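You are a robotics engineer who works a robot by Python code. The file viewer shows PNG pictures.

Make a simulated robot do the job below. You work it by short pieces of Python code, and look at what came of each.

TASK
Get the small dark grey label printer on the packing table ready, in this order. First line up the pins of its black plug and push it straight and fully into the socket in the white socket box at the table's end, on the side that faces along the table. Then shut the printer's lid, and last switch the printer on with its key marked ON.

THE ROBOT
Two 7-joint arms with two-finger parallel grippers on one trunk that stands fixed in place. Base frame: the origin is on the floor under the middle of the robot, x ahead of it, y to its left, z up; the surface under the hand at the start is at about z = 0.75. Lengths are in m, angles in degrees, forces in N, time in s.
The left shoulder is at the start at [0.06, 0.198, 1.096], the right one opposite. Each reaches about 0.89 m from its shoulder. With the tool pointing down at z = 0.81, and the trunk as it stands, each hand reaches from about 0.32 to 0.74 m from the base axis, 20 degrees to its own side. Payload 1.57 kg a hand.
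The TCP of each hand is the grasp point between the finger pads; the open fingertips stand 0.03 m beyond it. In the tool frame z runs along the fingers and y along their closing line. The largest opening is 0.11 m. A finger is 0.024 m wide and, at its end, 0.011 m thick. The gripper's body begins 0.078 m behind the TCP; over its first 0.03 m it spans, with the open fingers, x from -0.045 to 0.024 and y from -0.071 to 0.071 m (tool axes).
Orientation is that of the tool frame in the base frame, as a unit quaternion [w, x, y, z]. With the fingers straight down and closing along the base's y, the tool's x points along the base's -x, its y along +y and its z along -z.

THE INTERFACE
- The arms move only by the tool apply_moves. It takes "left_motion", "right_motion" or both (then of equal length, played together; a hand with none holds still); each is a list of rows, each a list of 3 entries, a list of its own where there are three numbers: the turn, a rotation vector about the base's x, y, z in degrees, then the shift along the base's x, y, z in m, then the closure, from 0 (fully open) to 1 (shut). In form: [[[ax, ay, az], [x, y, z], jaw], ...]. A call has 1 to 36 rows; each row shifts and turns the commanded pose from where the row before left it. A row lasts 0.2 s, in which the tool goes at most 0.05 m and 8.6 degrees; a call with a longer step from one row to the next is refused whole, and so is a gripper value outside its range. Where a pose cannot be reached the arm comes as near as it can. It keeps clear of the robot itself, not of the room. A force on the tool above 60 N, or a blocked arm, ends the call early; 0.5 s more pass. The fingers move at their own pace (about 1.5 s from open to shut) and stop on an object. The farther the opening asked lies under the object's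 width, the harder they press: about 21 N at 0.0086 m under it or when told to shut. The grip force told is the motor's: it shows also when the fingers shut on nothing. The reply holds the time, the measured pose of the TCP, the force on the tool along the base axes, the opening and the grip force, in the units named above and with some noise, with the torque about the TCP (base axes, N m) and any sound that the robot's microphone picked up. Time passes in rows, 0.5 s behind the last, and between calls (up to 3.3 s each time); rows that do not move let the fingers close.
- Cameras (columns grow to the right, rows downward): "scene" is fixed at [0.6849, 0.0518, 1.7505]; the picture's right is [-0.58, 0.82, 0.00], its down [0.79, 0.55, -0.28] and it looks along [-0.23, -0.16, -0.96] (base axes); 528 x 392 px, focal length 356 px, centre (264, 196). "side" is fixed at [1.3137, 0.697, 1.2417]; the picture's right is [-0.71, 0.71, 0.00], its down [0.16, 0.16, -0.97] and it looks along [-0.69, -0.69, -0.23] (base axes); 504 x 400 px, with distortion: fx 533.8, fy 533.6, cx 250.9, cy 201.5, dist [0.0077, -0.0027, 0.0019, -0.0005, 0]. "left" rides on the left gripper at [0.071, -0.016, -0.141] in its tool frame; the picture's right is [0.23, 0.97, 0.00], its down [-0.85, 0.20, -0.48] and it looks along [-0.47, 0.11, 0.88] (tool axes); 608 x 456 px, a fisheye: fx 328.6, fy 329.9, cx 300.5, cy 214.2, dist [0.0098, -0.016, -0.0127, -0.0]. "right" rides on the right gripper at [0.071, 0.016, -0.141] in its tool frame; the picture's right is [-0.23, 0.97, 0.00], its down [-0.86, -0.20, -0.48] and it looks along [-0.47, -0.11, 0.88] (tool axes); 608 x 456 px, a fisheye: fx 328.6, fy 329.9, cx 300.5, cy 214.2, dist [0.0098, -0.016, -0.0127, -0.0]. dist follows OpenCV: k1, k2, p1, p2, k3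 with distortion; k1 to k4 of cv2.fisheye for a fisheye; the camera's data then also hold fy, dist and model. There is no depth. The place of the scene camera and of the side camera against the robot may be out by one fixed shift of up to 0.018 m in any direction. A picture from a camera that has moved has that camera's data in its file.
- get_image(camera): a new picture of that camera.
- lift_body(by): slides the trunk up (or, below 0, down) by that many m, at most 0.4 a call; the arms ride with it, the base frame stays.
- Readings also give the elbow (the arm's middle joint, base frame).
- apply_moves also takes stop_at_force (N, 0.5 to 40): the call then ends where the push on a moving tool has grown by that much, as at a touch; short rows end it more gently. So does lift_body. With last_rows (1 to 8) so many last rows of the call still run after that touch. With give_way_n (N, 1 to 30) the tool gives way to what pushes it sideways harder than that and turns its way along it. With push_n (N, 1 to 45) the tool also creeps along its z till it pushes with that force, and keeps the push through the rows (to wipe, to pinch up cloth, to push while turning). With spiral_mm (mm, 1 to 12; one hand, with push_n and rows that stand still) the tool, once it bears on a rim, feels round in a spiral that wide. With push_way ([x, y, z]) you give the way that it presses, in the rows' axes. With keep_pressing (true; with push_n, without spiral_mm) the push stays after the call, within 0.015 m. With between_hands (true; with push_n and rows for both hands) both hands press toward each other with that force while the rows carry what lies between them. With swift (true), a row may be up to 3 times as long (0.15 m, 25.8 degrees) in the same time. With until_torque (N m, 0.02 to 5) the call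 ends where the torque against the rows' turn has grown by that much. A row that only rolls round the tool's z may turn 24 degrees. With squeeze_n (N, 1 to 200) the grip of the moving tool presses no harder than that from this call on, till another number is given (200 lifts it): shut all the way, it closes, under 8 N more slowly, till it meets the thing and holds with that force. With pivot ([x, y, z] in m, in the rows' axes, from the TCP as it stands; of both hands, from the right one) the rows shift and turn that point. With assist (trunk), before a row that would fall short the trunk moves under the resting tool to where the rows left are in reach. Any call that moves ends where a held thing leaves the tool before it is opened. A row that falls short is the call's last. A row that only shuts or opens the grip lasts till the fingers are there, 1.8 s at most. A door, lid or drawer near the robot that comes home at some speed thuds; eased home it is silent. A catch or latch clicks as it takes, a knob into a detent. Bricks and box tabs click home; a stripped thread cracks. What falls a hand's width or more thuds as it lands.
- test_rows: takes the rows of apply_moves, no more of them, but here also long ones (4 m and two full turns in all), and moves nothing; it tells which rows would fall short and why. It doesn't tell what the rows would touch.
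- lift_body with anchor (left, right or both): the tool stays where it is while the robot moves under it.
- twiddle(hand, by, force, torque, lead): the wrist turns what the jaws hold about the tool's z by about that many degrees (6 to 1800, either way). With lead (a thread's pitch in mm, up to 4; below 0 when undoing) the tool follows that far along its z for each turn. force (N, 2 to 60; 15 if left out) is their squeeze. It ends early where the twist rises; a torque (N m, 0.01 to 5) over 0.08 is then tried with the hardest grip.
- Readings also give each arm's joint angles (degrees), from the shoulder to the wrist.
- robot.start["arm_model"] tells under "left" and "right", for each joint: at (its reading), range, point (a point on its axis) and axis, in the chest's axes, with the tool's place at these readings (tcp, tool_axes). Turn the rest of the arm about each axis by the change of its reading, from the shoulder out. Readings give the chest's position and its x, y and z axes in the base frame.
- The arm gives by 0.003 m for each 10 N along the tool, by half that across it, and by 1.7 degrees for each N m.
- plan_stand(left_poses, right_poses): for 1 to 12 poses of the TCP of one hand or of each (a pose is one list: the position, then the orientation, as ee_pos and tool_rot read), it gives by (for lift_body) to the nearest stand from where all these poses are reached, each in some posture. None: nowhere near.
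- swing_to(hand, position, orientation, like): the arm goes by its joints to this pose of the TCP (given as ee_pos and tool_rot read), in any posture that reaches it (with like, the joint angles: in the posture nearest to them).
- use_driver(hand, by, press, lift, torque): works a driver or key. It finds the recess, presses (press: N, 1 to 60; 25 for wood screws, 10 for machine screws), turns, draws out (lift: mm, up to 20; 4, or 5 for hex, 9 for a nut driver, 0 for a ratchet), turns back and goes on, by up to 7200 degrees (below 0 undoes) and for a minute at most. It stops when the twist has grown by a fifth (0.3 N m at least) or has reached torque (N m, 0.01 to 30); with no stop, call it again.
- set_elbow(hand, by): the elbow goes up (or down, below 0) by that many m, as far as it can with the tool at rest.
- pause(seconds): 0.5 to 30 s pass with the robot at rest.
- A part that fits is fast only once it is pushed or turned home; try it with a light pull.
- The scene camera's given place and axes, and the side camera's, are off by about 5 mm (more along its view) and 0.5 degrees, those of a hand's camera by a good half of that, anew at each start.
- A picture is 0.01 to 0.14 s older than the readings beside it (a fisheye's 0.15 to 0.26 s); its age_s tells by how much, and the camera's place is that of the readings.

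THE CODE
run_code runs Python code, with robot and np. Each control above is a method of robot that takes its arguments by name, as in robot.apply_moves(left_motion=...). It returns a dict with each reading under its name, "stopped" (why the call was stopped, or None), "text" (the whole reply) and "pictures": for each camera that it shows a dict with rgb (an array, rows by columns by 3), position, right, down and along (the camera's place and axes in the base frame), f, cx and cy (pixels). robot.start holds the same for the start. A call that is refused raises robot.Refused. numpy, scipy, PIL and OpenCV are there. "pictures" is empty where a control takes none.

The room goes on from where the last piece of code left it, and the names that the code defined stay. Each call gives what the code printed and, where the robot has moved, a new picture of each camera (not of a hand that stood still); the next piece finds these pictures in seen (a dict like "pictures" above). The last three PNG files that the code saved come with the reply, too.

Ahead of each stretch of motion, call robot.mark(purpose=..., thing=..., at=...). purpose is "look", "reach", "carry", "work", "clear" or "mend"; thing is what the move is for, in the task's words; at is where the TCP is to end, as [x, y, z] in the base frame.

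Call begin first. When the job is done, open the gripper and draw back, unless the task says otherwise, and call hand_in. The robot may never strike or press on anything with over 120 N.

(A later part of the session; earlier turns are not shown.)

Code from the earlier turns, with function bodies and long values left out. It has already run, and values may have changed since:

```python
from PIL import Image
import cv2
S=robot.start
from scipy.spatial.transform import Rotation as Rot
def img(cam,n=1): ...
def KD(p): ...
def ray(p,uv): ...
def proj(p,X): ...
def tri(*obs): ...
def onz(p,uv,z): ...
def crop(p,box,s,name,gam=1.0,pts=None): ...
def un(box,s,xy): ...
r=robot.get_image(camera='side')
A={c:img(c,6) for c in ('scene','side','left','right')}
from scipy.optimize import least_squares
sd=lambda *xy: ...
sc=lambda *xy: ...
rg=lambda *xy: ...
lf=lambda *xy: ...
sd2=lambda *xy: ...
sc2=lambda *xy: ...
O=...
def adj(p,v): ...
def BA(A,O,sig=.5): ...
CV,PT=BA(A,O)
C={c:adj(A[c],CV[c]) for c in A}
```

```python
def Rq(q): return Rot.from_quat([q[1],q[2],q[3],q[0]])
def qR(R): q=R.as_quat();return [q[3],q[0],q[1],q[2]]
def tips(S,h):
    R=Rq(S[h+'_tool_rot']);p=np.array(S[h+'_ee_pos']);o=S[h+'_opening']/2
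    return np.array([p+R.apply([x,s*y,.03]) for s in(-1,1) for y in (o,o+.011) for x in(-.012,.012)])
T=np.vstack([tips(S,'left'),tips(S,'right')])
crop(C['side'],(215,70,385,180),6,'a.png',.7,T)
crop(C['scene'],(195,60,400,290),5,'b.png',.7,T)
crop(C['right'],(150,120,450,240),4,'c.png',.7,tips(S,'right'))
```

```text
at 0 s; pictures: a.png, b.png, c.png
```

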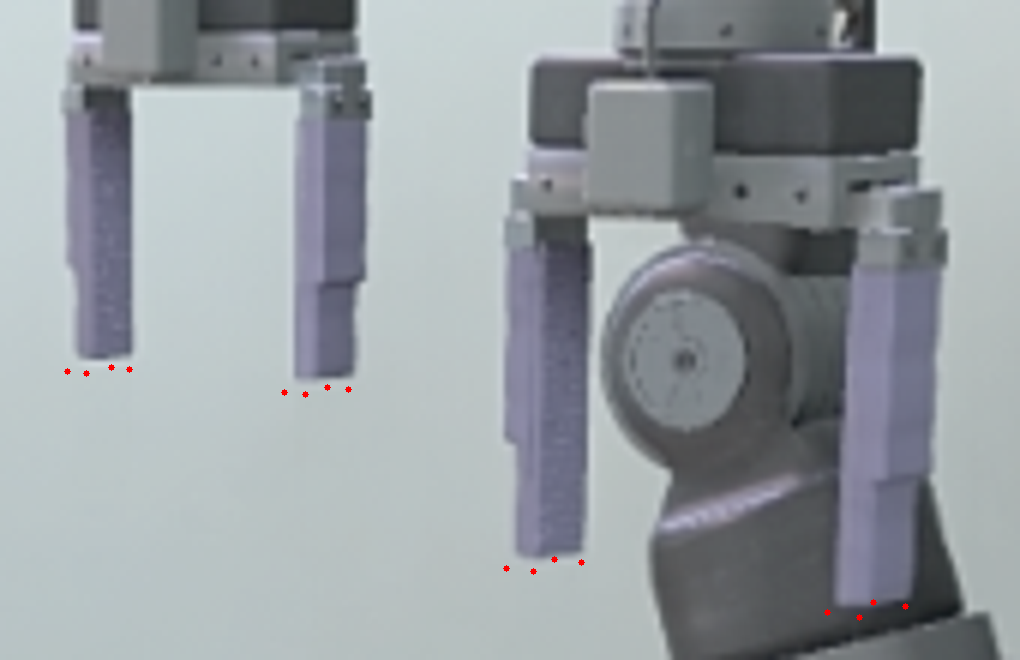

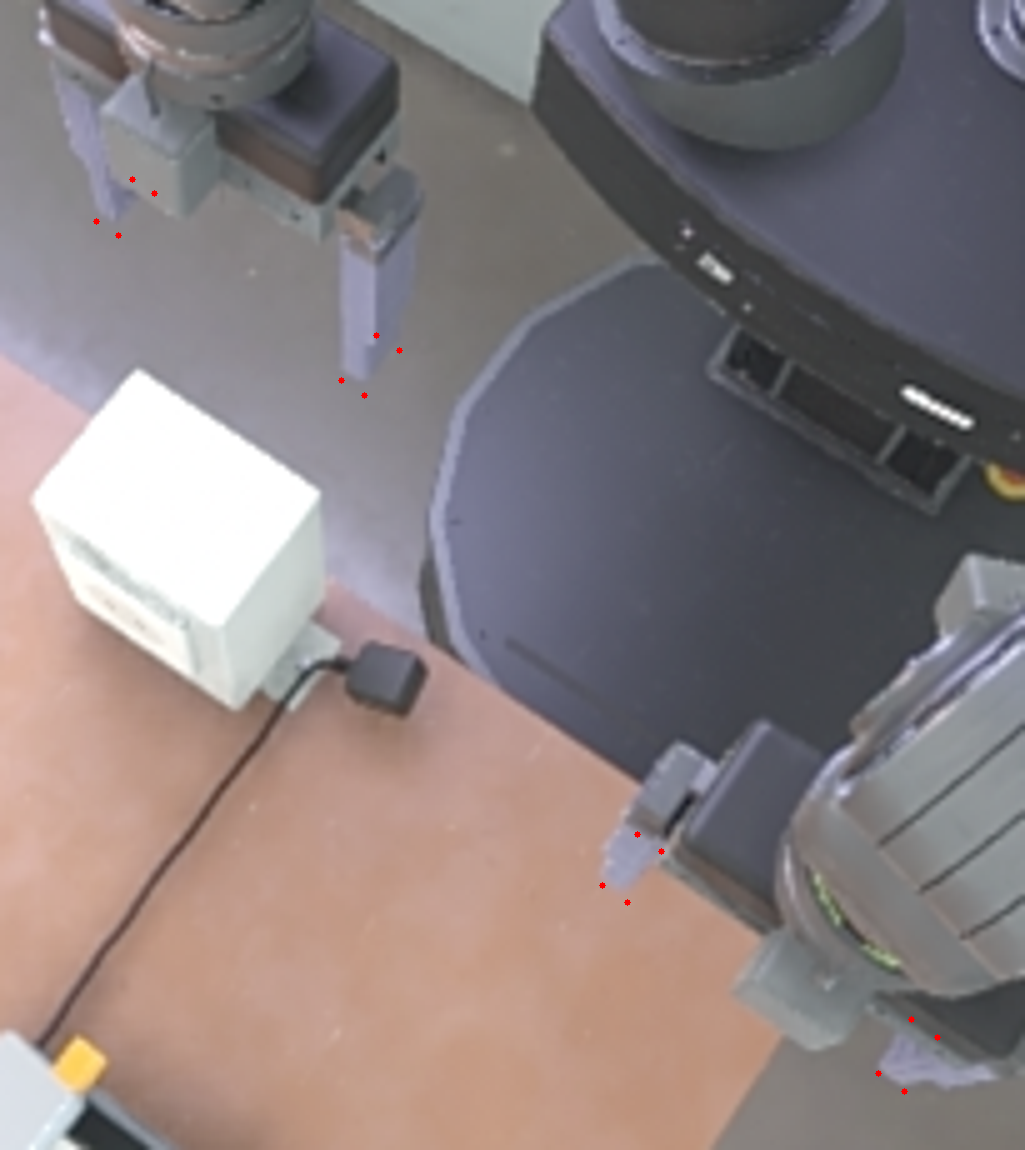

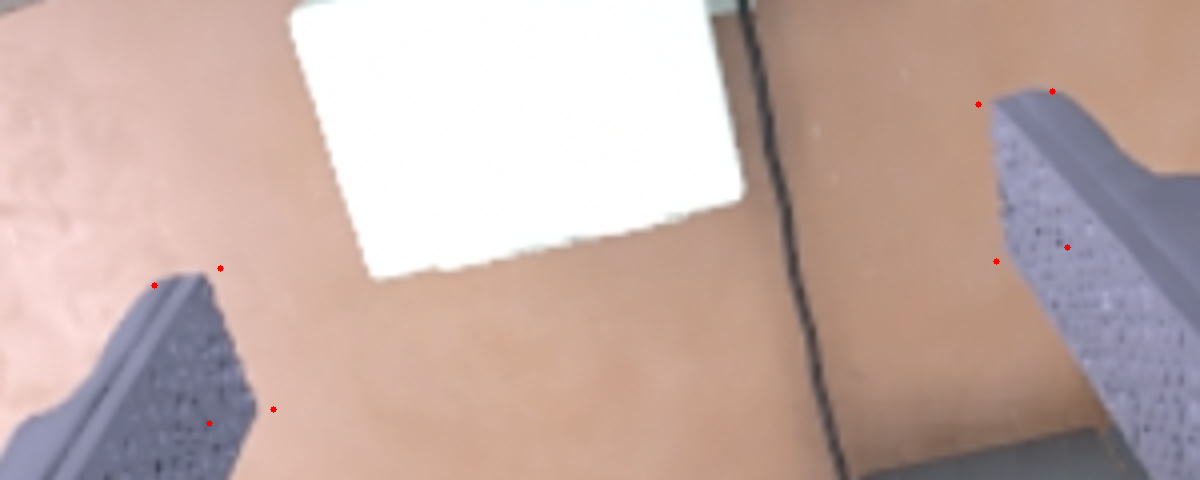

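```python
def tool(S,h,v): return np.array(S[h+'_ee_pos'])+Rq(S[h+'_tool_rot']).apply(v)
sd3=lambda *xy:un((215,70),6,xy)
# fingertip-end centres
FT=[('side','right',-1,0,sd3(105,357)),('side','right',1,0,sd3(325,377)),('side','left',-1,0,sd3(550,553)),('side','left',1,0,sd3(874,600)),
    ('scene','right',1,-.011,un((195,60),10,(708,755))),('scene','right',-1,-.011,un((195,60),10,(214,432))),('scene','left',-1,-.011,un((195,60),5,(613,885)))]
def BA2(A,O,sig=.5):
    cams=list(A);names=list(O)
    X0=np.concatenate([np.zeros(6*len(cams))]+[tri(*[(A[c],u) for c,u in O[k]])[0] for k in names]+[[.028]])
    def f(x):
        C={c:adj(A[c],x[6*i:6*i+6]) for i,c in enumerate(cams)};Pt=x[6*len(cams):-1].reshape(-1,3);r=[(x[-1]-.029)/.001]
        for i,c in enumerate(cams):
            fx=c in('scene','side')
            r+=list(x[6*i:6*i+3]/(.009 if fx else .002))+list(x[6*i+3:6*i+6]/np.radians(.4 if fx else .25))
        for k,X in zip(names,Pt):
            for c,u in O[k]: r+=list((proj(C[c],X)[0]-u)/sig)
        for c,h,s,xx,u in FT: r+=list((proj(C[c],tool(S,h,[xx,s*.0605,x[-1]]))[0]-u)/.5)
        D=dict(zip(names,Pt))
        r+=list((D['FR']-D['FRb'])[:2]/.001)+[(D['FRb'][2]-D['tc'][2])/.002]
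        return np.array(r)
    s=least_squares(f,X0,x_scale=.01);x=s.x
    print('cost',s.cost,len(s.fun),x[-1])
    for i,c in enumerate(cams):print(c,x[6*i:6*i+3].round(4),np.degrees(x[6*i+3:6*i+6]).round(2))
    return {c:x[6*i:6*i+6] for i,c in enumerate(cams)},dict(zip(names,x[6*len(cams):-1].reshape(-1,3)))
CV,PT=BA2(A,O)
for k,v in PT.items():print(k,v.round(4))
C={c:adj(A[c],CV[c]) for c in A}
# plug silhouettes
SIL={'side':((235,255),16,[(440,345),(520,292),(620,270),(697,258),(725,310),(745,380),(700,425),(600,468),(520,488),(455,495),(425,440)]),
'scene':((240,170),18,[(520,328),(600,345),(690,375),(732,435),(695,520),(645,602),(560,578),(470,545),(434,490),(490,365)]),
'right':((325,68),16,[(325,365),(430,305),(560,262),(675,224),(740,330),(798,490),(775,580),(620,630),(460,670),(400,610),(335,440)]),
'left':((0,0),6,[(890,72),(940,54),(990,42),(1036,50),(1041,110),(1033,173),(970,186),(900,194),(884,150)])}
SP={c:np.array([un(b,s,p) for p in ps]) for c,(b,s,ps) in SIL.items()}
PINS=[('side',1,un((235,255),16,(609,592))),('side',-1,un((235,255),16,(683,548)))]
sph=np.array([[np.cos(a)*np.cos(b),np.sin(a)*np.cos(b),np.sin(b)] for a in np.linspace(0,np.pi/2,4) for b in np.linspace(0,np.pi/2,4)])
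import itertools
def rbox(h,r=.004): return np.vstack([(np.array(h)-r+r*sph)*s for s in itertools.product((-1,1),repeat=3)])
from scipy.spatial import ConvexHull
def sdist(U,Q):
    e=ConvexHull(U).equations;return (Q@e[:,:2].T+e[:,2]).max(1)
# plug axes: x = back (-pins), y = pin line, z = cable
c0=np.array([.3,-.85,-.42]);c0/=np.linalg.norm(c0);l0=np.array([-.94,-.33,0]);l0-=c0*(l0@c0);l0/=np.linalg.norm(l0)
R0=Rot.from_matrix(np.stack([np.cross(l0,c0),l0,c0],1));print(R0.as_matrix().round(2))
def fp(x):
    R=Rot.from_rotvec(x[3:6])*R0;B=x[:3]+R.apply(rbox(x[6:9]));r=[]
    for c in SP:r+=list(sdist(proj(C[c],B),SP[c]))
    for c,s,u in PINS:r+=list(proj(C[c],x[:3]+R.apply([-x[6]-.019,-s*.0095,x[9]]))[0]-u)
    a=x[:3]+R.apply([-x[6]-.019,.0095,x[9]]);b=x[:3]+R.apply([-x[6]-.019,-.0095,x[9]])
    r+=[(a[2]-b[2])/.002,x[9]/.01]
    return np.array(r)
s=least_squares(fp,[.44,-.1,.78,0,0,0,.011,.018,.019,0],x_scale=.01);x=s.x
Rp=Rot.from_rotvec(x[3:6])*R0;Pp=x[:3].copy()
print(x.round(4),s.fun.std());print(Rp.as_matrix().round(3)); print([Pp+Rp.apply([-x[6]-.019,k*.0095,x[9]]) for k in(-1,1)])
```

```text
cost 15.463501879133629 150 0.02846909727692698
scene [-0.001  -0.0094  0.0007] [-0.27  0.22  0.34]
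side [-0.0052 -0.0044  0.0004] [ 0.07  0.04 -0.15]
left [ 0.002   0.0016 -0.0013] [ 0.3  -0.21  0.13]
right [-0.0003 -0.0004 -0.0009] [0.04 0.18 0.03]
FL [ 0.4974 -0.2903  0.9101]
FR [ 0.4971 -0.1708  0.9095]
BR [ 0.4086 -0.1718  0.9094]
BL [ 0.4088 -0.2892  0.9108]
FRb [ 0.4973 -0.1712  0.7534]
fl1 [ 0.4283 -0.1451  0.754 ]
fl2 [ 0.4797 -0.146   0.7493]
plTL [ 0.5072 -0.271   0.8932]
plTR [ 0.5062 -0.1891  0.8929]
plBR [ 0.5064 -0.1901  0.8106]
h1 [ 0.508  -0.2408  0.8514]
h2 [ 0.5079 -0.2213  0.8514]
k1 [0.7491 0.0218 0.8477]
k2 [0.8136 0.0213 0.8471]
tray1 [0.7347 0.0912 0.7902]
tray2 [0.8237 0.09   0.7891]
tab [ 0.6965 -0.079   0.9616]
lidF [ 0.8439 -0.0781  0.963 ]
lidH [ 0.8417 -0.144   0.8544]
catch [ 0.7784 -0.0697  0.9524]
tc [0.3999 0.1848 0.7518]
[[ 0.14 -0.94  0.3 ]
 [-0.4  -0.33 -0.85]
 [ 0.91 -0.   -0.42]]
[ 4.380e-01 -1.077e-01  7.799e-01 -2.560e-02  4.700e-03 -1.417e-01
  1.120e-02  1.700e-02  1.880e-02  6.000e-04] 0.25414720583439254
[[ 0.088 -0.981  0.175]
 [-0.391 -0.196 -0.899]
 [ 0.916  0.011 -0.401]]
[array([ 0.44476697, -0.09454275,  0.75194146]), array([ 0.42613599, -0.09826376,  0.75214368])]
at 0 s; pictures: none, as the robot has not moved
```

```python
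AM=S['arm_model']
def fk(h,q,chest=np.array([.002,0,1.0956])):
    m=AM[h];R=np.eye(3);t=np.zeros(3);pts=[]
    for a0,pt,ax,qq in zip(m['at'],m['point'],m['axis'],q):
        pt=np.array(pt);ax=np.array(ax);pts.append(R@pt+t+chest)
        Rj=Rot.from_rotvec(ax/np.linalg.norm(ax)*np.radians(qq-a0)).as_matrix()
        t=R@(pt-Rj@pt)+t;R=R@Rj
    return R@np.array(m['tcp'])+t+chest,Rot.from_matrix(R@np.array(m['tool_axes']).T),np.array(pts)
def iks(h,p,R,n=14,dz=0):
    rg=np.array(AM[h]['range']);out=[];rng=np.random.default_rng(0);ch=np.array([.002,0,1.0956+dz])
    def f(q):
        a,b,_=fk(h,q,ch);m=np.minimum(q-rg[:,0],rg[:,1]-q)
        return np.r_[(a-p)*1000,(b*R.inv()).as_rotvec()*300,.02*np.maximum(0,25-m)]
    for i in range(n):
        q0=np.array(AM[h]['at']) if i==0 else rng.uniform(rg[:,0],rg[:,1])
        s=least_squares(f,q0,bounds=(rg[:,0],rg[:,1]),max_nfev=50)
        if np.linalg.norm(s.fun[:6])<1:
            q=s.x;m=np.minimum(q-rg[:,0],rg[:,1]-q).min()
            if not any(np.abs(q-o[1]).max()<15 for o in out): out.append((round(m),q.round(),fk(h,q,ch)[2][3].round(2)))
    return sorted(out,key=lambda o:-o[0])
Rs=Rot.from_matrix(np.array([[1,0,0],[0,-1,0],[0,0,-1.]]))
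G=lambda b:Rot.from_rotvec([0,-np.radians(b),0])
Ps=np.array([.5065+.0112,-.2305,.851])
import time;t0=time.time()
for h in('right','left'):
  for b in (0,15):
    print(h,b,(Rp*G(b)).as_matrix()[:,2].round(2))
    for nm,p,R in(('pick',Pp,Rp),('ins',Ps+[.02,0,0],Rs)):
        Rt=R*G(b)
        for o in iks(h,p-Rt.apply([0,0,.012]),Rt,10)[:3]:print('  ',nm,*o)
print(time.time()-t0)
```

```text
right 0 [ 0.18 -0.9  -0.4 ]
   pick 16 [-73.  96. -42.  89. -14.  65. -43.] [0.17 0.09 1.14]
   pick 10 [-60.  88. -29.  89. -35.  71. -30.] [0.23 0.05 1.17]
   ins 25 [ -42.   59.  -66.   98. -139.  -53.  -32.] [ 0.28 -0.1   1.29]
   ins 22 [-45.  68. -74.  98.  53.  59. 141.] [ 0.29 -0.06  1.26]
   ins 17 [  38.   47.   47.   98.  -61.   64. -145.] [ 0.27 -0.38  1.23]
right 15 [ 0.15 -0.77 -0.62]
   pick 25 [-79.  93. -52.  99.   7.  52. -62.] [0.15 0.09 1.16]
   pick 21 [-55.  74. -24.  99. -40.  60. -29.] [0.25 0.01 1.23]
   pick 6 [-33.  69.  -1.  99. -63.  75. -16.] [ 0.31 -0.07  1.22]
   ins 9 [-27.  60. -51.  78.  22.  70. 163.] [ 0.32 -0.15  1.26]
   ins 8 [ -32.   65.  -61.   78. -148.  -73.  -23.] [ 0.32 -0.12  1.24]
   ins 5 [-34.  70. -68.  78.  39.  76. 153.] [ 0.32 -0.1   1.23]
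left 0 [ 0.18 -0.9  -0.4 ]
   pick 31 [ -2.  63.  -2. 116. 104.  48.  -3.] [0.35 0.23 1.2 ]
   pick 22 [  46.   81.   42.  116. -142.   -4. -150.] [0.29 0.4  1.05]
   pick 0 [ 27.  69.  25. 116. -90. -23. 172.] [0.33 0.34 1.13]
   ins 3 [ -44.   89.  -15.   27.    0.   78. -138.] [ 0.29 -0.01  1.14]
   ins 2 [ -39.   88.    6.   27.  -22.   79. -133.] [0.3  0.   1.14]
   ins 1 [ -52.   93.  -50.   28. -142.  -80.   34.] [ 0.27 -0.03  1.13]
left 15 [ 0.15 -0.77 -0.62]
   pick 28 [ -9.  56.  -0. 119. 105.  30.   5.] [0.33 0.21 1.25]
   pick 28 [ 26.  65.  34. 119. -18.  -3. 107.] [0.33 0.34 1.15]
   pick 25 [  30.   68.   38.  119. -127.    4. -147.] [0.33 0.35 1.14]
3.673811674118042
at 0 s; pictures: none, as the robot has not moved
```

```python
Flip=Rot.from_rotvec([0,0,np.pi])
def seg(p0,R0,p1,R1,j): return [list(np.degrees((R1*R0.inv()).as_rotvec())),list(np.array(p1)-p0),j]
p0=np.array(S['right_ee_pos']);Ra=Rq(S['right_tool_rot'])
for fl in (1,0):
  for b in (8,12,16,20):
    g=G(b)*(Flip if fl else Rot.identity())
    off=np.array([.004,0,.019])-g.apply([0,0,.03])
    Rg=Rp*g;pg=Pp+Rp.apply(off);Ri=Rs*g;pi=Ps+Rs.apply(off)
    W=[(p0,Ra),(pg-Rg.apply([0,0,.07]),Rg),(pg,Rg),(pg+[.02,0,.05],Rg),(pi+[.06,0,0],Ri),(pi,Ri)]
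    rows=[seg(*W[i],*W[i+1],.4) for i in range(len(W)-1)]
    r=robot.test_rows(right_motion=rows)
    print(fl,b,pg.round(3),pi.round(3),r['text'])
    if fl:
      for nm,p,R in(('pick',pg,Rg),('ins',pi+[.05,0,0],Ri)):
        for o in iks('right',p,R,8)[:2]:print('  ',nm,*o)
print(r.keys())
```

```text
1 8 [ 0.437 -0.101  0.792] [ 0.526 -0.23   0.862] right hand would fall short: row 1, 4, 5 (row 1: the arm would meet the robot's body; short by 0.223 m and 60.0 degrees; another posture of the arm reaches the last pose; with assist the robot looks for a place from which the rows are in reach)
   pick 18 [-60.  81. -30.  96. -34.  63. 148.] [0.23 0.04 1.2 ]
   pick 7 [-45.  75. -12.  96. -53.  74. 160.] [ 0.28 -0.02  1.21]
   ins 18 [ -8.  50. -17.  76.  -8.  63.   2.] [ 0.32 -0.23  1.27]
   ins 16 [-28.  61. -53.  76.  26.  65. -19.] [ 0.32 -0.14  1.25]
1 12 [ 0.437 -0.102  0.793] [ 0.528 -0.23   0.861] right hand would fall short: row 1, 4, 5 (row 1: the arm would meet the robot's body; short by 0.208 m and 55.0 degrees; another posture of the arm reaches the last pose; with assist the robot looks for a place from which the rows are in reach)
   pick 27 [-75.  89. -47.  99.  -6.  54. 127.] [0.17 0.08 1.18]
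   pick 19 [-56.  75. -26.  99. -38.  62. 151.] [0.24 0.02 1.22]
   ins 12 [-12.  55. -26.  70.   0.  69.  -3.] [ 0.33 -0.21  1.25]
   ins 11 [-20.  60. -42.  70.  15.  70. -12.] [ 0.33 -0.17  1.25]
1 16 [ 0.437 -0.104  0.795] [ 0.53  -0.23   0.861] right hand would fall short: row 4, 5 (row 4: joint 1, 2 at its end (1 is at the shoulder); short by 0.048 m and 26.0 degrees; another posture of the arm reaches the last pose; with assist the robot looks for a place from which the rows are in reach)
   pick 25 [-60.  74. -31. 101. -32.  56. 145.] [0.23 0.02 1.23]
   pick 16 [-47.  69. -17. 101. -49.  64. 156.] [ 0.27 -0.03  1.24]
   ins 5 [-15.  61. -35.  62.   9.  76.  -8.] [ 0.34 -0.19  1.23]
   ins 5 [ -5.  57. -15.  62.  -8.  76.   1.] [ 0.34 -0.23  1.23]
1 20 [ 0.438 -0.105  0.797] [ 0.532 -0.23   0.86 ] right hand would fall short: row 4, 5 (row 4: joint 1, 2 at its end (1 is at the shoulder); short by 0.057 m and 30.0 degrees; another posture of the arm reaches the last pose; with assist the robot looks for a place from which the rows are in reach)
   pick 32 [-69.  78. -42. 104. -15.  49. 131.] [0.19 0.05 1.23]
   pick 23 [-53.  68. -24. 104. -40.  56. 149.] [ 0.25 -0.01  1.25]
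0 8 [ 0.437 -0.101  0.792] [ 0.526 -0.23   0.862] right hand would fall short: row 4, 5 (row 4: joint 1, 7 at its end (1 is at the shoulder); short by 0.052 m and 28.0 degrees; another posture of the arm reaches the last pose; with assist the robot looks for a place from which the rows are in reach)
0 12 [ 0.437 -0.102  0.793] [ 0.528 -0.23   0.861] right hand would fall short: row 4, 5 (row 4: joint 1, 7 at its end (1 is at the shoulder); short by 0.056 m and 30.0 degrees; another posture of the arm reaches the last pose; with assist the robot looks for a place from which the rows are in reach)
0 16 [ 0.437 -0.104  0.795] [ 0.53  -0.23   0.861] right hand would fall short: row 4, 5 (row 4: joint 1, 7 at its end (1 is at the shoulder); short by 0.061 m and 32.0 degrees; another posture of the arm reaches the last pose; with assist the robot looks for a place from which the rows are in reach)
0 20 [ 0.438 -0.105  0.797] [ 0.532 -0.23   0.86 ] right hand would fall short: row 4, 5 (row 4: joint 1, 7 at its end (1 is at the shoulder); short by 0.065 m and 35.0 degrees; another posture of the arm reaches the last pose; with assist the robot looks for a place from which the rows are in reach)
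dict_keys(['stopped', 'text', 'right hand would fall short', 'pictures'])
at 0 s; pictures: scene, side
```

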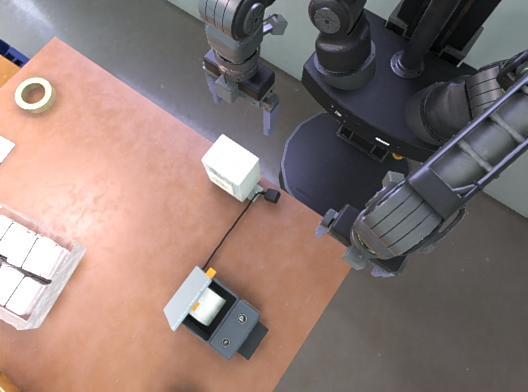

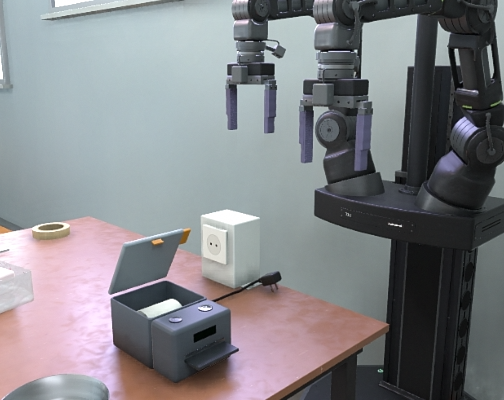

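```python
b=12;g=G(b)*Flip;off=np.array([.004,0,.019])-g.apply([0,0,.03])
Rg=Rp*g;pg=Pp+Rp.apply(off);Ri=Rs*g;pi=Ps+Rs.apply(off)
pre=pg-Rg.apply([0,0,.07])+[0,0,.01]
sol=iks('right',pre,Rg,14)
for o in sol:print(*o)
q0=np.array(S['right_joint angles'])
for o in sol[:2]:
  print(o)
  for t in np.linspace(0,1,11):
    p,R,pts=fk('right',q0+(o[1]-q0)*t);print(round(t,1),p.round(3),R.apply([0,0,1]).round(2),'wrist',pts[5].round(2),'elb',pts[3].round(2),'cam',(p+R.apply([.071,.016,-.141])).round(2))
```

```text
12 [ -93.  105.  -67.   95. -152.  -69.  -78.] [0.08 0.11 1.11]
12 [-66.  74. -29.  95. 152. -69. -37.] [0.2  0.04 1.24]
11 [-64.  72. -26.  95. -31.  70. 145.] [0.21 0.03 1.25]
2 [103. -82. 137.  95. -11.  65. 130.] [0.15 0.07 1.21]
1 [110. -76. 146.  95. 158. -67. -41.] [0.18 0.05 1.23]
(12, array([ -93.,  105.,  -67.,   95., -152.,  -69.,  -78.]), array([0.08, 0.11, 1.11]))
0.0 [ 0.417 -0.197  1.147] [ 0.01 -0.   -1.  ] wrist [ 0.42 -0.2   1.39] elb [ 0.08 -0.18  1.4 ] cam [ 0.35 -0.18  1.29]
0.1 [ 0.482 -0.254  1.167] [ 0.31 -0.02 -0.95] wrist [ 0.41 -0.25  1.4 ] elb [ 0.07 -0.25  1.4 ] cam [ 0.37 -0.25  1.28]
0.2 [ 0.559 -0.278  1.148] [ 0.5  -0.01 -0.87] wrist [ 0.44 -0.28  1.36] elb [ 0.1  -0.31  1.38] cam [ 0.43 -0.3   1.24]
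0.3 [ 0.635 -0.246  1.096] [ 0.62  0.04 -0.79] wrist [ 0.49 -0.26  1.29] elb [ 0.16 -0.33  1.36] cam [ 0.5  -0.29  1.17]
0.4 [ 0.685 -0.155  1.024] [ 0.67  0.16 -0.72] wrist [ 0.52 -0.19  1.2 ] elb [ 0.23 -0.31  1.33] cam [ 0.57 -0.24  1.1 ]
0.5 [ 0.68  -0.028  0.939] [ 0.63  0.34 -0.7 ] wrist [ 0.53 -0.11  1.11] elb [ 0.29 -0.25  1.3 ] cam [ 0.61 -0.14  1.02]
0.6 [0.61  0.085 0.846] [ 0.44  0.49 -0.75] wrist [ 0.5  -0.03  1.03] elb [ 0.31 -0.16  1.28] cam [ 0.61 -0.03  0.96]
0.7 [0.503 0.13  0.756] [ 0.13  0.46 -0.88] wrist [0.47 0.02 0.97] elb [ 0.29 -0.06  1.25] cam [0.56 0.07 0.89]
0.8 [0.417 0.086 0.7  ] [-0.1   0.14 -0.98] wrist [0.44 0.05 0.94] elb [0.24 0.03 1.21] cam [0.49 0.11 0.84]
0.9 [ 0.399 -0.002  0.722] [-0.09 -0.37 -0.92] wrist [0.42 0.09 0.95] elb [0.17 0.09 1.16] cam [0.44 0.11 0.82]
1.0 [ 0.424 -0.049  0.843] [ 0.14 -0.8  -0.59] wrist [0.39 0.14 0.99] elb [0.08 0.11 1.11] cam [0.41 0.11 0.87]
(12, array([-66.,  74., -29.,  95., 152., -69., -37.]), array([0.2 , 0.04, 1.24]))
0.0 [ 0.417 -0.197  1.147] [ 0.01 -0.   -1.  ] wrist [ 0.42 -0.2   1.39] elb [ 0.08 -0.18  1.4 ] cam [ 0.35 -0.18  1.29]
0.1 [ 0.479 -0.13   1.196] [ 0.31  0.4  -0.86] wrist [ 0.4  -0.23  1.41] elb [ 0.07 -0.24  1.4 ] cam [ 0.37 -0.17  1.3 ]
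0.2 [ 0.536 -0.086  1.254] [ 0.49  0.66 -0.57] wrist [ 0.42 -0.25  1.39] elb [ 0.08 -0.28  1.39] cam [ 0.4  -0.15  1.31]
0.3 [ 0.595 -0.064  1.282] [ 0.6   0.74 -0.31] wrist [ 0.45 -0.24  1.36] elb [ 0.12 -0.31  1.38] cam [ 0.45 -0.13  1.31]
0.4 [ 0.654 -0.044  1.252] [ 0.7   0.68 -0.22] wrist [ 0.48 -0.21  1.31] elb [ 0.17 -0.32  1.36] cam [ 0.51 -0.09  1.29]
0.5 [ 0.691 -0.01   1.165] [ 0.75  0.56 -0.34] wrist [ 0.51 -0.15  1.25] elb [ 0.22 -0.3   1.34] cam [ 0.55 -0.03  1.23]
0.6 [0.685 0.026 1.043] [ 0.71  0.4  -0.58] wrist [ 0.51 -0.07  1.18] elb [ 0.26 -0.25  1.33] cam [0.56 0.04 1.14]
0.7 [0.635 0.042 0.925] [ 0.57  0.16 -0.8 ] wrist [0.5  0.   1.12] elb [ 0.28 -0.18  1.31] cam [0.54 0.09 1.05]
0.8 [0.56  0.025 0.844] [ 0.4  -0.18 -0.9 ] wrist [0.46 0.07 1.06] elb [ 0.28 -0.1   1.29] cam [0.5  0.12 0.96]
0.9 [ 0.486 -0.014  0.818] [ 0.26 -0.53 -0.81] wrist [0.42 0.11 1.01] elb [ 0.25 -0.03  1.27] cam [0.45 0.12 0.89]
1.0 [ 0.422 -0.048  0.84 ] [ 0.15 -0.8  -0.58] wrist [0.39 0.15 0.98] elb [0.2  0.04 1.24] cam [0.41 0.11 0.86]
at 0 s; pictures: none, as the robot has not moved
```

```python
def armpts(h,q):
    p,R,pts=fk(h,q);L=[]
    for t in np.linspace(0,1,6):L.append((*(pts[1]+(pts[3]-pts[1])*t),.06))
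    for t in np.linspace(0,1,8):L.append((*(pts[4]+(pts[5]-pts[4])*t),.055))
    for z in(-.2,-.16):L.append((*(p+R.apply([0,0,z])),.045))
    for y in(-.045,0,.045):L.append((*(p+R.apply([-.005,y,-.1])),.04))
    for y in(-.062,.062):
        for z in(-.06,-.03,0,.02):L.append((*(p+R.apply([0,y,z])),.014))
    L.append((*(p+R.apply([.075,.016 if h=='right' else -.016,-.15])),.025))
    return np.array(L)
LP=armpts('left',S['left_joint angles'])
BOX={'sock':([.405,-.292,.75],[.507,-.17,.912]),'prn':([.71,-.15,.75],[.85,.09,.85]),'lid':([.69,-.15,.85],[.85,-.06,.965]),'tab':([.4,-1,0],[1.5,.185,.75])}
def clear(q):
    a=armpts('right',q);d={'L':(np.linalg.norm(a[:,None,:3]-LP[None,:,:3],axis=2)-a[:,None,3]-LP[None,:,3]).min()}
    for k,(lo,hi) in BOX.items():d[k]=(np.linalg.norm(a[:,:3]-np.clip(a[:,:3],lo,hi),axis=1)-a[:,3]).min()
    return d
def iknear(h,p,R,qn):
    rg=np.array(AM[h]['range'])
    def f(q):
        a,b,_=fk(h,q);return np.r_[(a-p)*1000,(b*R.inv()).as_rotvec()*300,.01*(q-qn)]
    return least_squares(f,qn,bounds=(rg[:,0],rg[:,1])).x
for bb,back,up in((12,.07,.01),(12,.03,.05),(22,.06,.02),(30,.07,.02),(40,.08,.02)):
  for qn in([-64,72,-26,95,-31,70,145],[-70,80,-45,100,-10,55,128]):
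    R=Rp*G(bb)*Flip;p=pg-R.apply([0,0,back])+[0,0,up];q=iknear('right',p,R,np.array(qn,float))
    ds=[clear(q0+(q-q0)*t) for t in np.linspace(0,1,31)];tp=np.array([fk('right',q0+(q-q0)*t)[0] for t in np.linspace(0,1,31)])
    u=(p-p0)/np.linalg.norm(p-p0);dev=np.linalg.norm(np.cross(tp-p0,u),axis=1).max()
    print(bb,p.round(3),q.round(),{k:round(min(d[k] for d in ds),3) for k in ds[0]},round(dev,3),tp[:,2].min().round(3))
```

```text
12 [ 0.426 -0.046  0.844] [-64.  72. -27.  95. -31.  70. 145.] {'L': np.float64(-0.026), 'sock': np.float64(0.073), 'prn': np.float64(0.206), 'lid': np.float64(0.161), 'tab': np.float64(0.04)} 0.043 0.836
12 [ 0.426 -0.046  0.844] [-77.  82. -43.  95. -11.  65. 130.] {'L': np.float64(-0.018), 'sock': np.float64(0.088), 'prn': np.float64(0.206), 'lid': np.float64(0.169), 'tab': np.float64(0.006)} 0.062 0.812
12 [ 0.432 -0.078  0.861] [-63.  68. -29. 100. -34.  67. 144.] {'L': np.float64(-0.011), 'sock': np.float64(0.056), 'prn': np.float64(0.2), 'lid': np.float64(0.165), 'tab': np.float64(0.05)} 0.036 0.848
12 [ 0.432 -0.078  0.861] [-77.  78. -46. 100. -12.  61. 128.] {'L': np.float64(-0.0), 'sock': np.float64(0.056), 'prn': np.float64(0.2), 'lid': np.float64(0.172), 'tab': np.float64(0.011)} 0.071 0.818
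22 [ 0.429 -0.061  0.856] [-61.  62. -27. 103. -31.  62. 142.] {'L': np.float64(-0.003), 'sock': np.float64(0.065), 'prn': np.float64(0.203), 'lid': np.float64(0.167), 'tab': np.float64(0.059)} 0.039 0.852
22 [ 0.429 -0.061  0.856] [-75.  72. -44. 103. -10.  57. 126.] {'L': np.float64(-0.001), 'sock': np.float64(0.076), 'prn': np.float64(0.203), 'lid': np.float64(0.174), 'tab': np.float64(0.025)} 0.061 0.828
30 [ 0.43  -0.062  0.87 ] [-59.  55. -27. 107. -30.  58. 138.] {'L': np.float64(0.01), 'sock': np.float64(0.064), 'prn': np.float64(0.204), 'lid': np.float64(0.171), 'tab': np.float64(0.079)} 0.036 0.868
30 [ 0.43  -0.062  0.87 ] [-74.  64. -45. 107.  -9.  53. 122.] {'L': np.float64(0.01), 'sock': np.float64(0.077), 'prn': np.float64(0.204), 'lid': np.float64(0.177), 'tab': np.float64(0.049)} 0.054 0.848
40 [ 0.431 -0.067  0.885] [-55.  45. -26. 111. -28.  53. 133.] {'L': np.float64(0.03), 'sock': np.float64(0.06), 'prn': np.float64(0.203), 'lid': np.float64(0.174), 'tab': np.float64(0.1)} 0.034 0.885
40 [ 0.431 -0.067  0.885] [-70.  54. -45. 111.  -8.  49. 116.] {'L': np.float64(0.028), 'sock': np.float64(0.074), 'prn': np.float64(0.203), 'lid': np.float64(0.179), 'tab': np.float64(0.077)} 0.047 0.872
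at 0 s; pictures: none, as the robot has not moved
```

```python
st=dict(S)
def pose(h): return np.array(st[h+'_ee_pos']),Rq(st[h+'_tool_rot'])
def upd(r,show=True):
    st.update({k:v for k,v in r.items() if k!='pictures'})
    if show:print(r['text'])
    return r
from scipy.interpolate import PchipInterpolator
from scipy.spatial.transform import Slerp
def path(h,W,jaw,v=.03,w=6.5,start=None,nmin=2):
    W=[start or pose(h)]+list(W);Pw=np.array([a for a,_ in W],float);Rw=Rot.concatenate([b for _,b in W])
    d=[max(np.linalg.norm(Pw[i+1]-Pw[i])/v,np.degrees((Rw[i+1]*Rw[i].inv()).magnitude())/w,1e-3) for i in range(len(W)-1)]
    s=np.r_[0,np.cumsum(d)];n=max(nmin,int(np.ceil(s[-1]*1.2)))
    k=np.arange(n)+.5;vel=np.minimum(1,np.minimum(k,n-k)/max(1,n/6));t=np.r_[0,np.cumsum(vel)];t=np.clip(t/t[-1]*s[-1],0,s[-1])
    pp=PchipInterpolator(s,Pw)(t);rr=Slerp(s,Rw)(t)
    return [seg(pp[i],rr[i],pp[i+1],rr[i+1],jaw) for i in range(n)]
def go(h,W,jaw,v=.03,w=6.5,tail=0,show=True,**kw):
    rows=path(h,W,jaw,v,w)+[[[0,0,0],[0,0,0],jaw]]*tail
    return upd(robot.apply_moves(**{h+'_motion':rows},**kw),show)
pl,Rl=pose('left');tl=pl+[.02,.11,0]
robot.mark(purpose='clear',thing='room for the right arm to reach the black plug',at=list(tl))
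go('left',[(tl,Rl)],0)
R=Rp*G(26)*Flip;p=pg-R.apply([0,0,.06])+[0,0,.015];q=iknear('right',p,R,np.array([-64,72,-30,98,-27,65,142.]))
LP=armpts('left',st['left_joint angles']);ds=[clear(q0+(q-q0)*t) for t in np.linspace(0,1,31)]
cl={k:round(min(d[k] for d in ds),3) for k in ds[0]};print(p,q.round(),cl)
if min(cl.values())>.04:
    robot.mark(purpose='reach',thing='black plug',at=list(pg))
    upd(robot.swing_to(hand='right',position=list(p),orientation=qR(R),like=list(q)))
```

```text
time_s: 2.0
left_ee_pos: [0.5376, 0.221, 1.1146]
left_tool_rot: [0.001, 0.001, 1.0, 0.001]
left_force: [0.2, -0.4, 0.2]
left_torque: [0.01, -0.03, 0.01]
left_opening: 0.11
left_finger_force: 0.0
left_joint angles: [-40.1, 26.2, -44.8, 78.9, -2.1, 81.0, -1.3]
left_elbow: [0.1983, 0.2105, 1.3722]
left hand out of reach, approached as far as the arm can: row 5 (row 5: joint 6 at its end (1 is at the shoulder); short by 0.006 m and 0.0 degrees)
right_ee_pos: [0.4192, -0.1967, 1.1469]
right_tool_rot: [0.003, 0.001, 1.0, 0.0]
right_force: [0.1, 0.9, -0.5]
right_torque: [0.02, 0.05, 0.01]
right_opening: 0.11
right_finger_force: 0.0
right_joint angles: [82.1, -23.7, 80.3, 102.0, 3.3, 80.9, -2.9]
right_elbow: [0.0781, -0.1831, 1.4058]
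left joints allow a turn about the tool's z of: [170.0, -180.0]
trunk travel left (down, up): [-0.544, 0.046]
chest position: [0.002, 0.0001, 1.0954]
chest axes: [[1.0, 0.0, -0.0014], [0.0, 1.0, -0.0001], [0.0014, 0.0001, 1.0]]
[ 0.42996004 -0.06417391  0.85415027] [-63.  61. -30. 105. -27.  57. 138.] {'L': np.float64(0.08), 'sock': np.float64(0.065), 'prn': np.float64(0.203), 'lid': np.float64(0.168), 'tab': np.float64(0.055)}
time_s: 7.2
left_ee_pos: [0.5369, 0.2218, 1.1138]
left_tool_rot: [0.001, 0.0, 1.0, 0.001]
left_force: [-0.3, -0.5, -0.1]
left_torque: [0.02, 0.0, 0.01]
left_opening: 0.11
left_finger_force: 0.1
left_joint angles: [-40.1, 26.1, -44.8, 79.1, -2.1, 80.9, -1.2]
left_elbow: [0.2012, 0.2171, 1.3763]
right_ee_pos: [0.4301, -0.0635, 0.8536]
right_tool_rot: [0.263, 0.594, 0.727, -0.225]
right_force: [0.1, 0.3, 0.3]
right_torque: [-0.02, 0.02, -0.02]
right_opening: 0.11
right_finger_force: 0.1
right_joint angles: [-62.9, 60.9, -30.6, 104.8, -27.1, 57.5, 137.8]
right_elbow: [0.207, -0.0112, 1.2927]
trunk travel left (down, up): [-0.544, 0.046]
chest position: [0.0012, 0.0007, 1.0965]
chest axes: [[1.0, 0.0, -0.0017], [0.0, 1.0, -0.0008], [0.0017, 0.0008, 1.0]]
at 7 s; pictures: scene, right, left, side
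```

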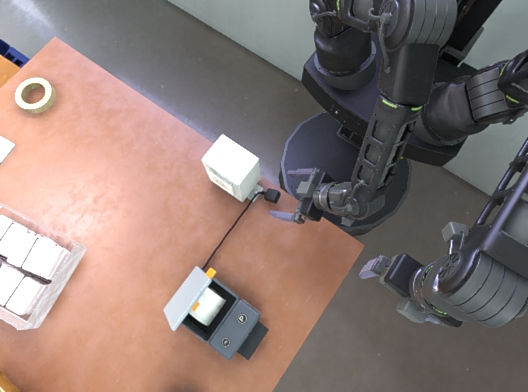

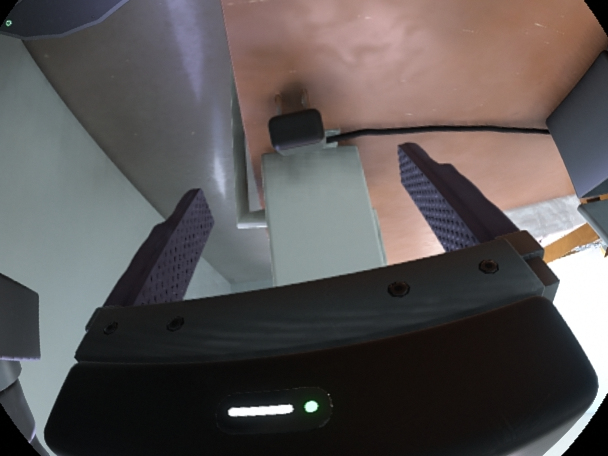

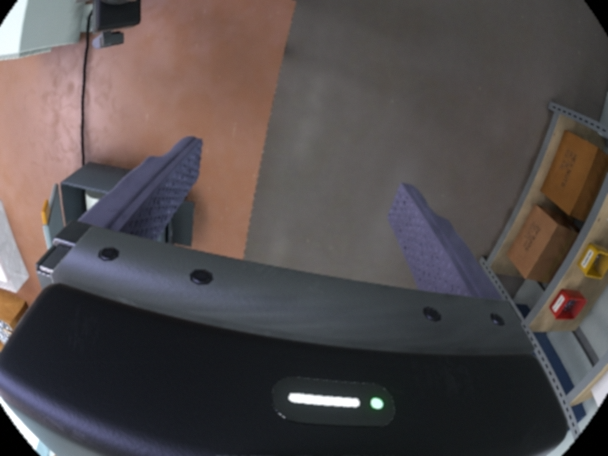

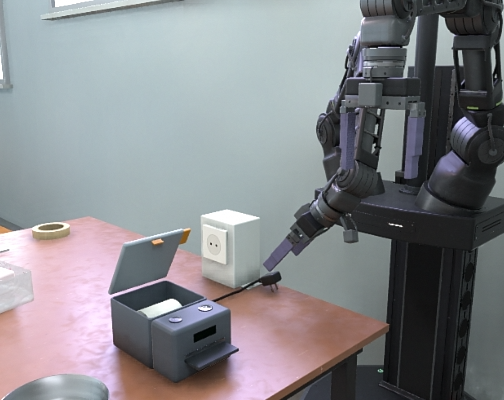

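```python
# camera correction of the right hand in the tool frame
CT=np.r_[Ra.inv().apply(CV['right'][:3]),Ra.inv().apply(CV['right'][3:])]
def cimg(c,n=4):
    p=img(c,n)
    if c=='right':
        R=pose('right')[1];q=adj(p,np.r_[R.apply(CT[:3]),R.apply(CT[3:])]);q['R']=R;q['tcp']=pose('right')[0]
    else:q=adj(p,CV[c])
    q['raw']=p;return q
B={c:cimg(c) for c in('right','side','scene')}
hp=np.array([.0112,.017,.0188])
def plugpts(p,Pp,Rp):
    X=Pp+Rp.apply(rbox(hp));X=X[ConvexHull(proj(p,X)).vertices]
    return np.vstack([X]+[Pp+Rp.apply([-hp[0]-d,k*.0095,0]) for k in(-1,1) for d in(0,.019)])
crop(B['right'],(245,75,375,170),8,'a.png',.55,np.vstack([plugpts(B['right'],Pp,Rp),PT['FRb'],PT['fl2']]))
crop(B['side'],(235,235,310,305),12,'b.png',.6,np.vstack([plugpts(B['side'],Pp,Rp),tips(st,'right')]))
crop(B['scene'],(240,160,320,230),12,'c.png',.6,np.vstack([plugpts(B['scene'],Pp,Rp),tips(st,'right')]))
```

```text
at 7 s; pictures: a.png, b.png, c.png
```

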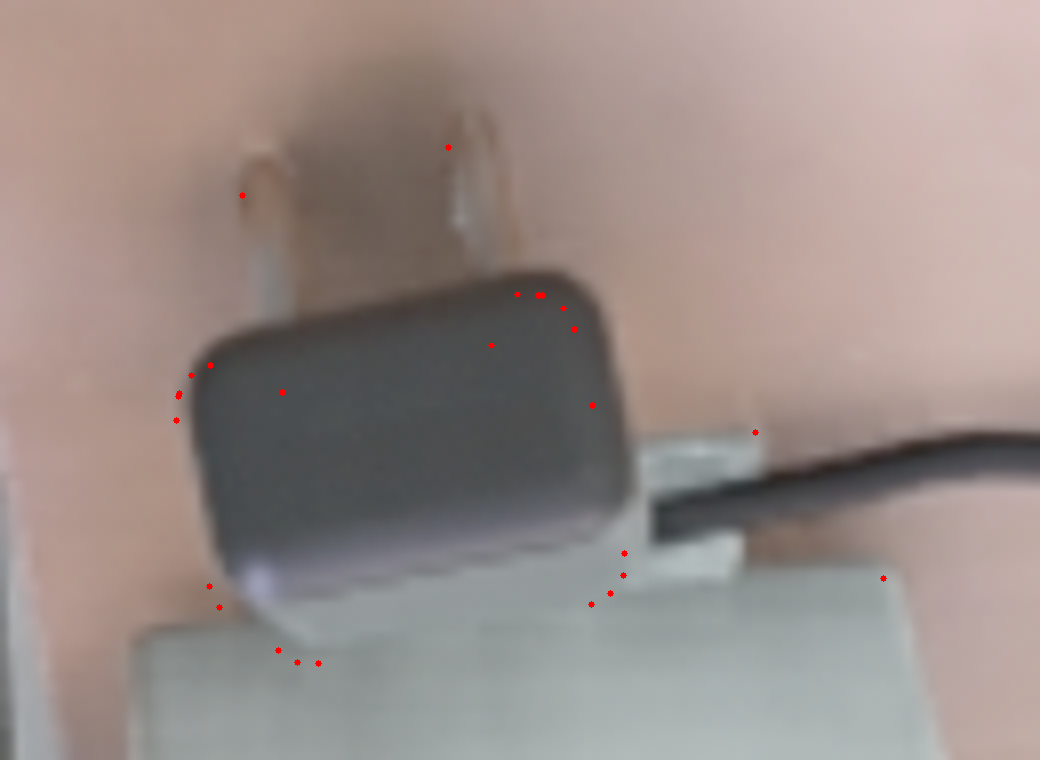

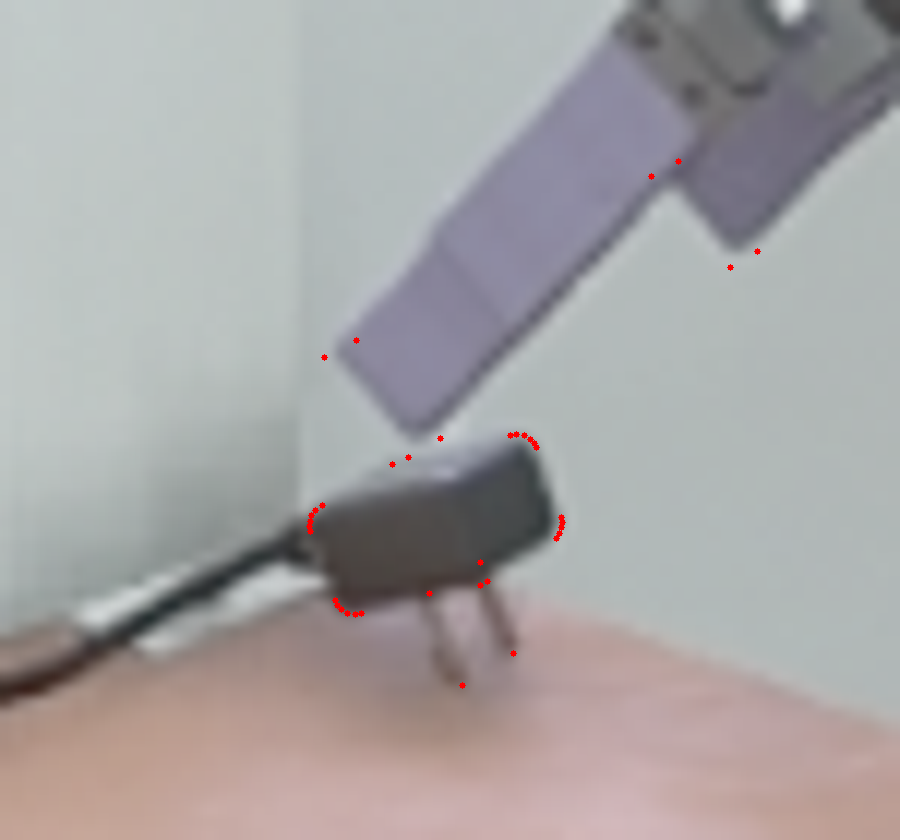

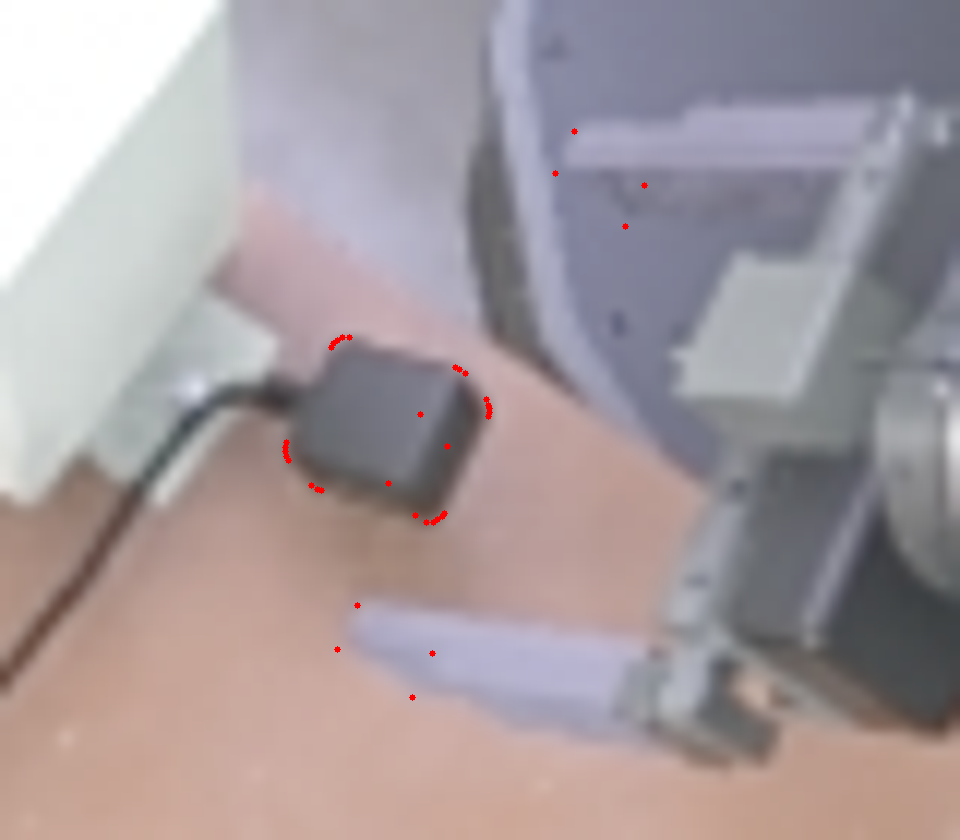

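```python
bx=(245,75)
SB=np.array([un(bx,8,p) for p in [(190,395),(208,355),(250,331),(400,296),(530,269),(580,282),(602,320),(620,410),(648,550),(620,578),(470,610),(320,643),(232,588),(205,490)]])
PB=[(-1,un(bx,8,(262,156))),(1,un(bx,8,(472,110)))]
PM=[(-1,un(bx,8,(278,310))),(1,un(bx,8,(496,262)))]
def linedist(U,q):
    d=U[1]-U[0];d/=np.linalg.norm(d);e=np.array(q)-U[0];return d[0]*e[1]-d[1]*e[0]
def fp(x):
    R=Rot.from_rotvec(x[3:6])*R0;Bx=x[:3]+R.apply(rbox(x[6:9]));r=[];sh=x[10:13]
    for c in SP:r+=list(sdist(proj(C[c],Bx+sh),SP[c])/.5)
    for c,s,u in PINS:r+=list((proj(C[c],sh+x[:3]+R.apply([-x[6]-.019,-s*.0095,x[9]]))[0]-u)/.5)
    r+=list(sdist(proj(B['right'],Bx),SB)/.4)
    for s,u in PB:r+=list((proj(B['right'],x[:3]+R.apply([-x[6]-.019,-s*.0095,x[9]]))[0]-u)/.7)
    for s,u in PM:r.append(linedist(proj(B['right'],x[:3]+R.apply([[-x[6]-.019,-s*.0095,x[9]],[0,-s*.0095,x[9]]])),u)/.7)
    r+=[R.apply([0,.019,0])[2]/.0005,x[9]/.005]+list(sh/.001)
    return np.array(r)
s=least_squares(fp,np.r_[x[:10],0,0,0],x_scale=.01);x=s.x
Rp=Rot.from_rotvec(x[3:6])*R0;Pp=x[:3].copy();hp=x[6:9].copy()
np.set_printoptions(suppress=True)
print(x.round(4),s.fun.std());print(Rp.as_matrix().round(3))
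for b in(8,10,12):
    g=G(b)*Flip;off=np.array([.003,0,.017])-g.apply([0,0,.0285])
    Rg=Rp*g;pg=Pp+Rp.apply(off);Ri=Rs*g;pi=Ps+Rs.apply(off)
    W=[pose('right'),(pg,Rg),(pg+[.02,0,.05],Rg),(pi+[.06,0,0],Ri),(pi,Ri)]
    print(b,pg,(pg+Rg.apply([.071,.016,-.141])).round(3),robot.test_rows(right_motion=[seg(*W[i],*W[i+1],.4) for i in range(len(W)-1)])['text'])
```

```text
[ 0.4397 -0.1056  0.779   0.0009 -0.0039 -0.1347  0.0116  0.0172  0.0185
 -0.0002 -0.0015 -0.002   0.0009] 0.760868899089399
[[ 0.082 -0.979  0.186]
 [-0.414 -0.203 -0.887]
 [ 0.906 -0.005 -0.422]]
8 [ 0.4381622  -0.09851184  0.79006514] [0.422 0.058 0.807] every row is in reach
10 [ 0.43827124 -0.09905697  0.79089008] [0.422 0.057 0.814] every row is in reach
12 [ 0.43838616 -0.09962994  0.79169513] [0.422 0.056 0.82 ] every row is in reach
at 7 s; pictures: scene, side
```

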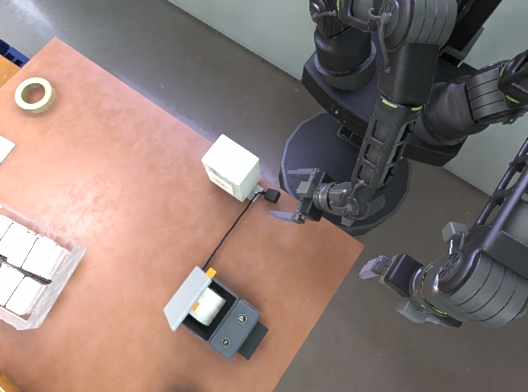

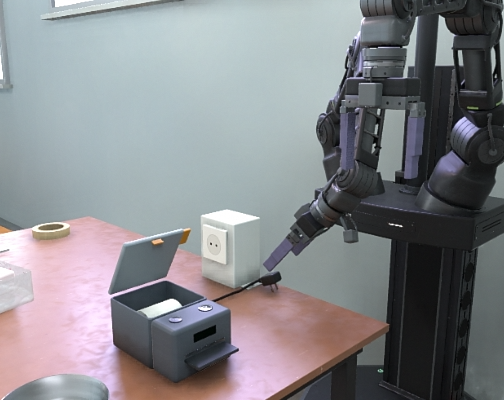

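```python
b=10;g=G(b)*Flip;off=np.array([.003,0,.018])-g.apply([0,0,.0285])
Rg=Rp*g;pg=Pp+Rp.apply(off);Ri=Rs*g;pi=Ps+Rs.apply(off)
robot.mark(purpose='reach',thing='black plug',at=list(pg))
go('right',[(pg,Rg)],.5,v=.015,w=4)
D={c:cimg(c) for c in('right','side','scene')}
print(pg,np.degrees((pose('right')[1]*Rg.inv()).as_rotvec()))
crop(D['right'],(215,110,395,250),6,'a.png',.55,np.vstack([plugpts(D['right'],Pp,Rp),tips(st,'right')]))
crop(D['side'],(235,235,310,305),12,'b.png',.6,np.vstack([plugpts(D['side'],Pp,Rp),tips(st,'right')]))
crop(D['scene'],(240,160,320,230),12,'c.png',.6)
```

```text
time_s: 8.7
left_ee_pos: [0.5369, 0.222, 1.1138]
left_tool_rot: [0.001, 0.0, 1.0, 0.001]
left_force: [0.1, 0.1, 0.0]
left_torque: [0.01, -0.01, -0.01]
left_opening: 0.11
left_finger_force: 0.1
left_joint angles: [-40.2, 26.1, -44.8, 79.1, -2.1, 80.9, -1.2]
left_elbow: [0.1992, 0.2131, 1.372]
right_ee_pos: [0.4381, -0.1014, 0.7916]
right_tool_rot: [0.362, 0.559, 0.688, -0.288]
right_force: [-0.9, -0.4, 0.5]
right_torque: [0.02, -0.01, 0.01]
right_opening: 0.055
right_finger_force: 0.2
right_joint angles: [-63.5, 79.6, -32.9, 98.8, -30.0, 57.7, 145.9]
right_elbow: [0.2133, 0.0459, 1.2123]
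right joints allow a turn about the tool's z of: [50.0, -340.0]
trunk travel left (down, up): [-0.544, 0.046]
chest position: [0.0012, 0.0009, 1.0965]
chest axes: [[1.0, 0.0, -0.0017], [0.0, 1.0, -0.001], [0.0017, 0.001, 1.0]]
[ 0.43845709 -0.09994421  0.79046787] [-0.04111552 -0.23048181  0.35691553]
at 9 s; pictures: scene, right, side, a.png, b.png, c.png
```

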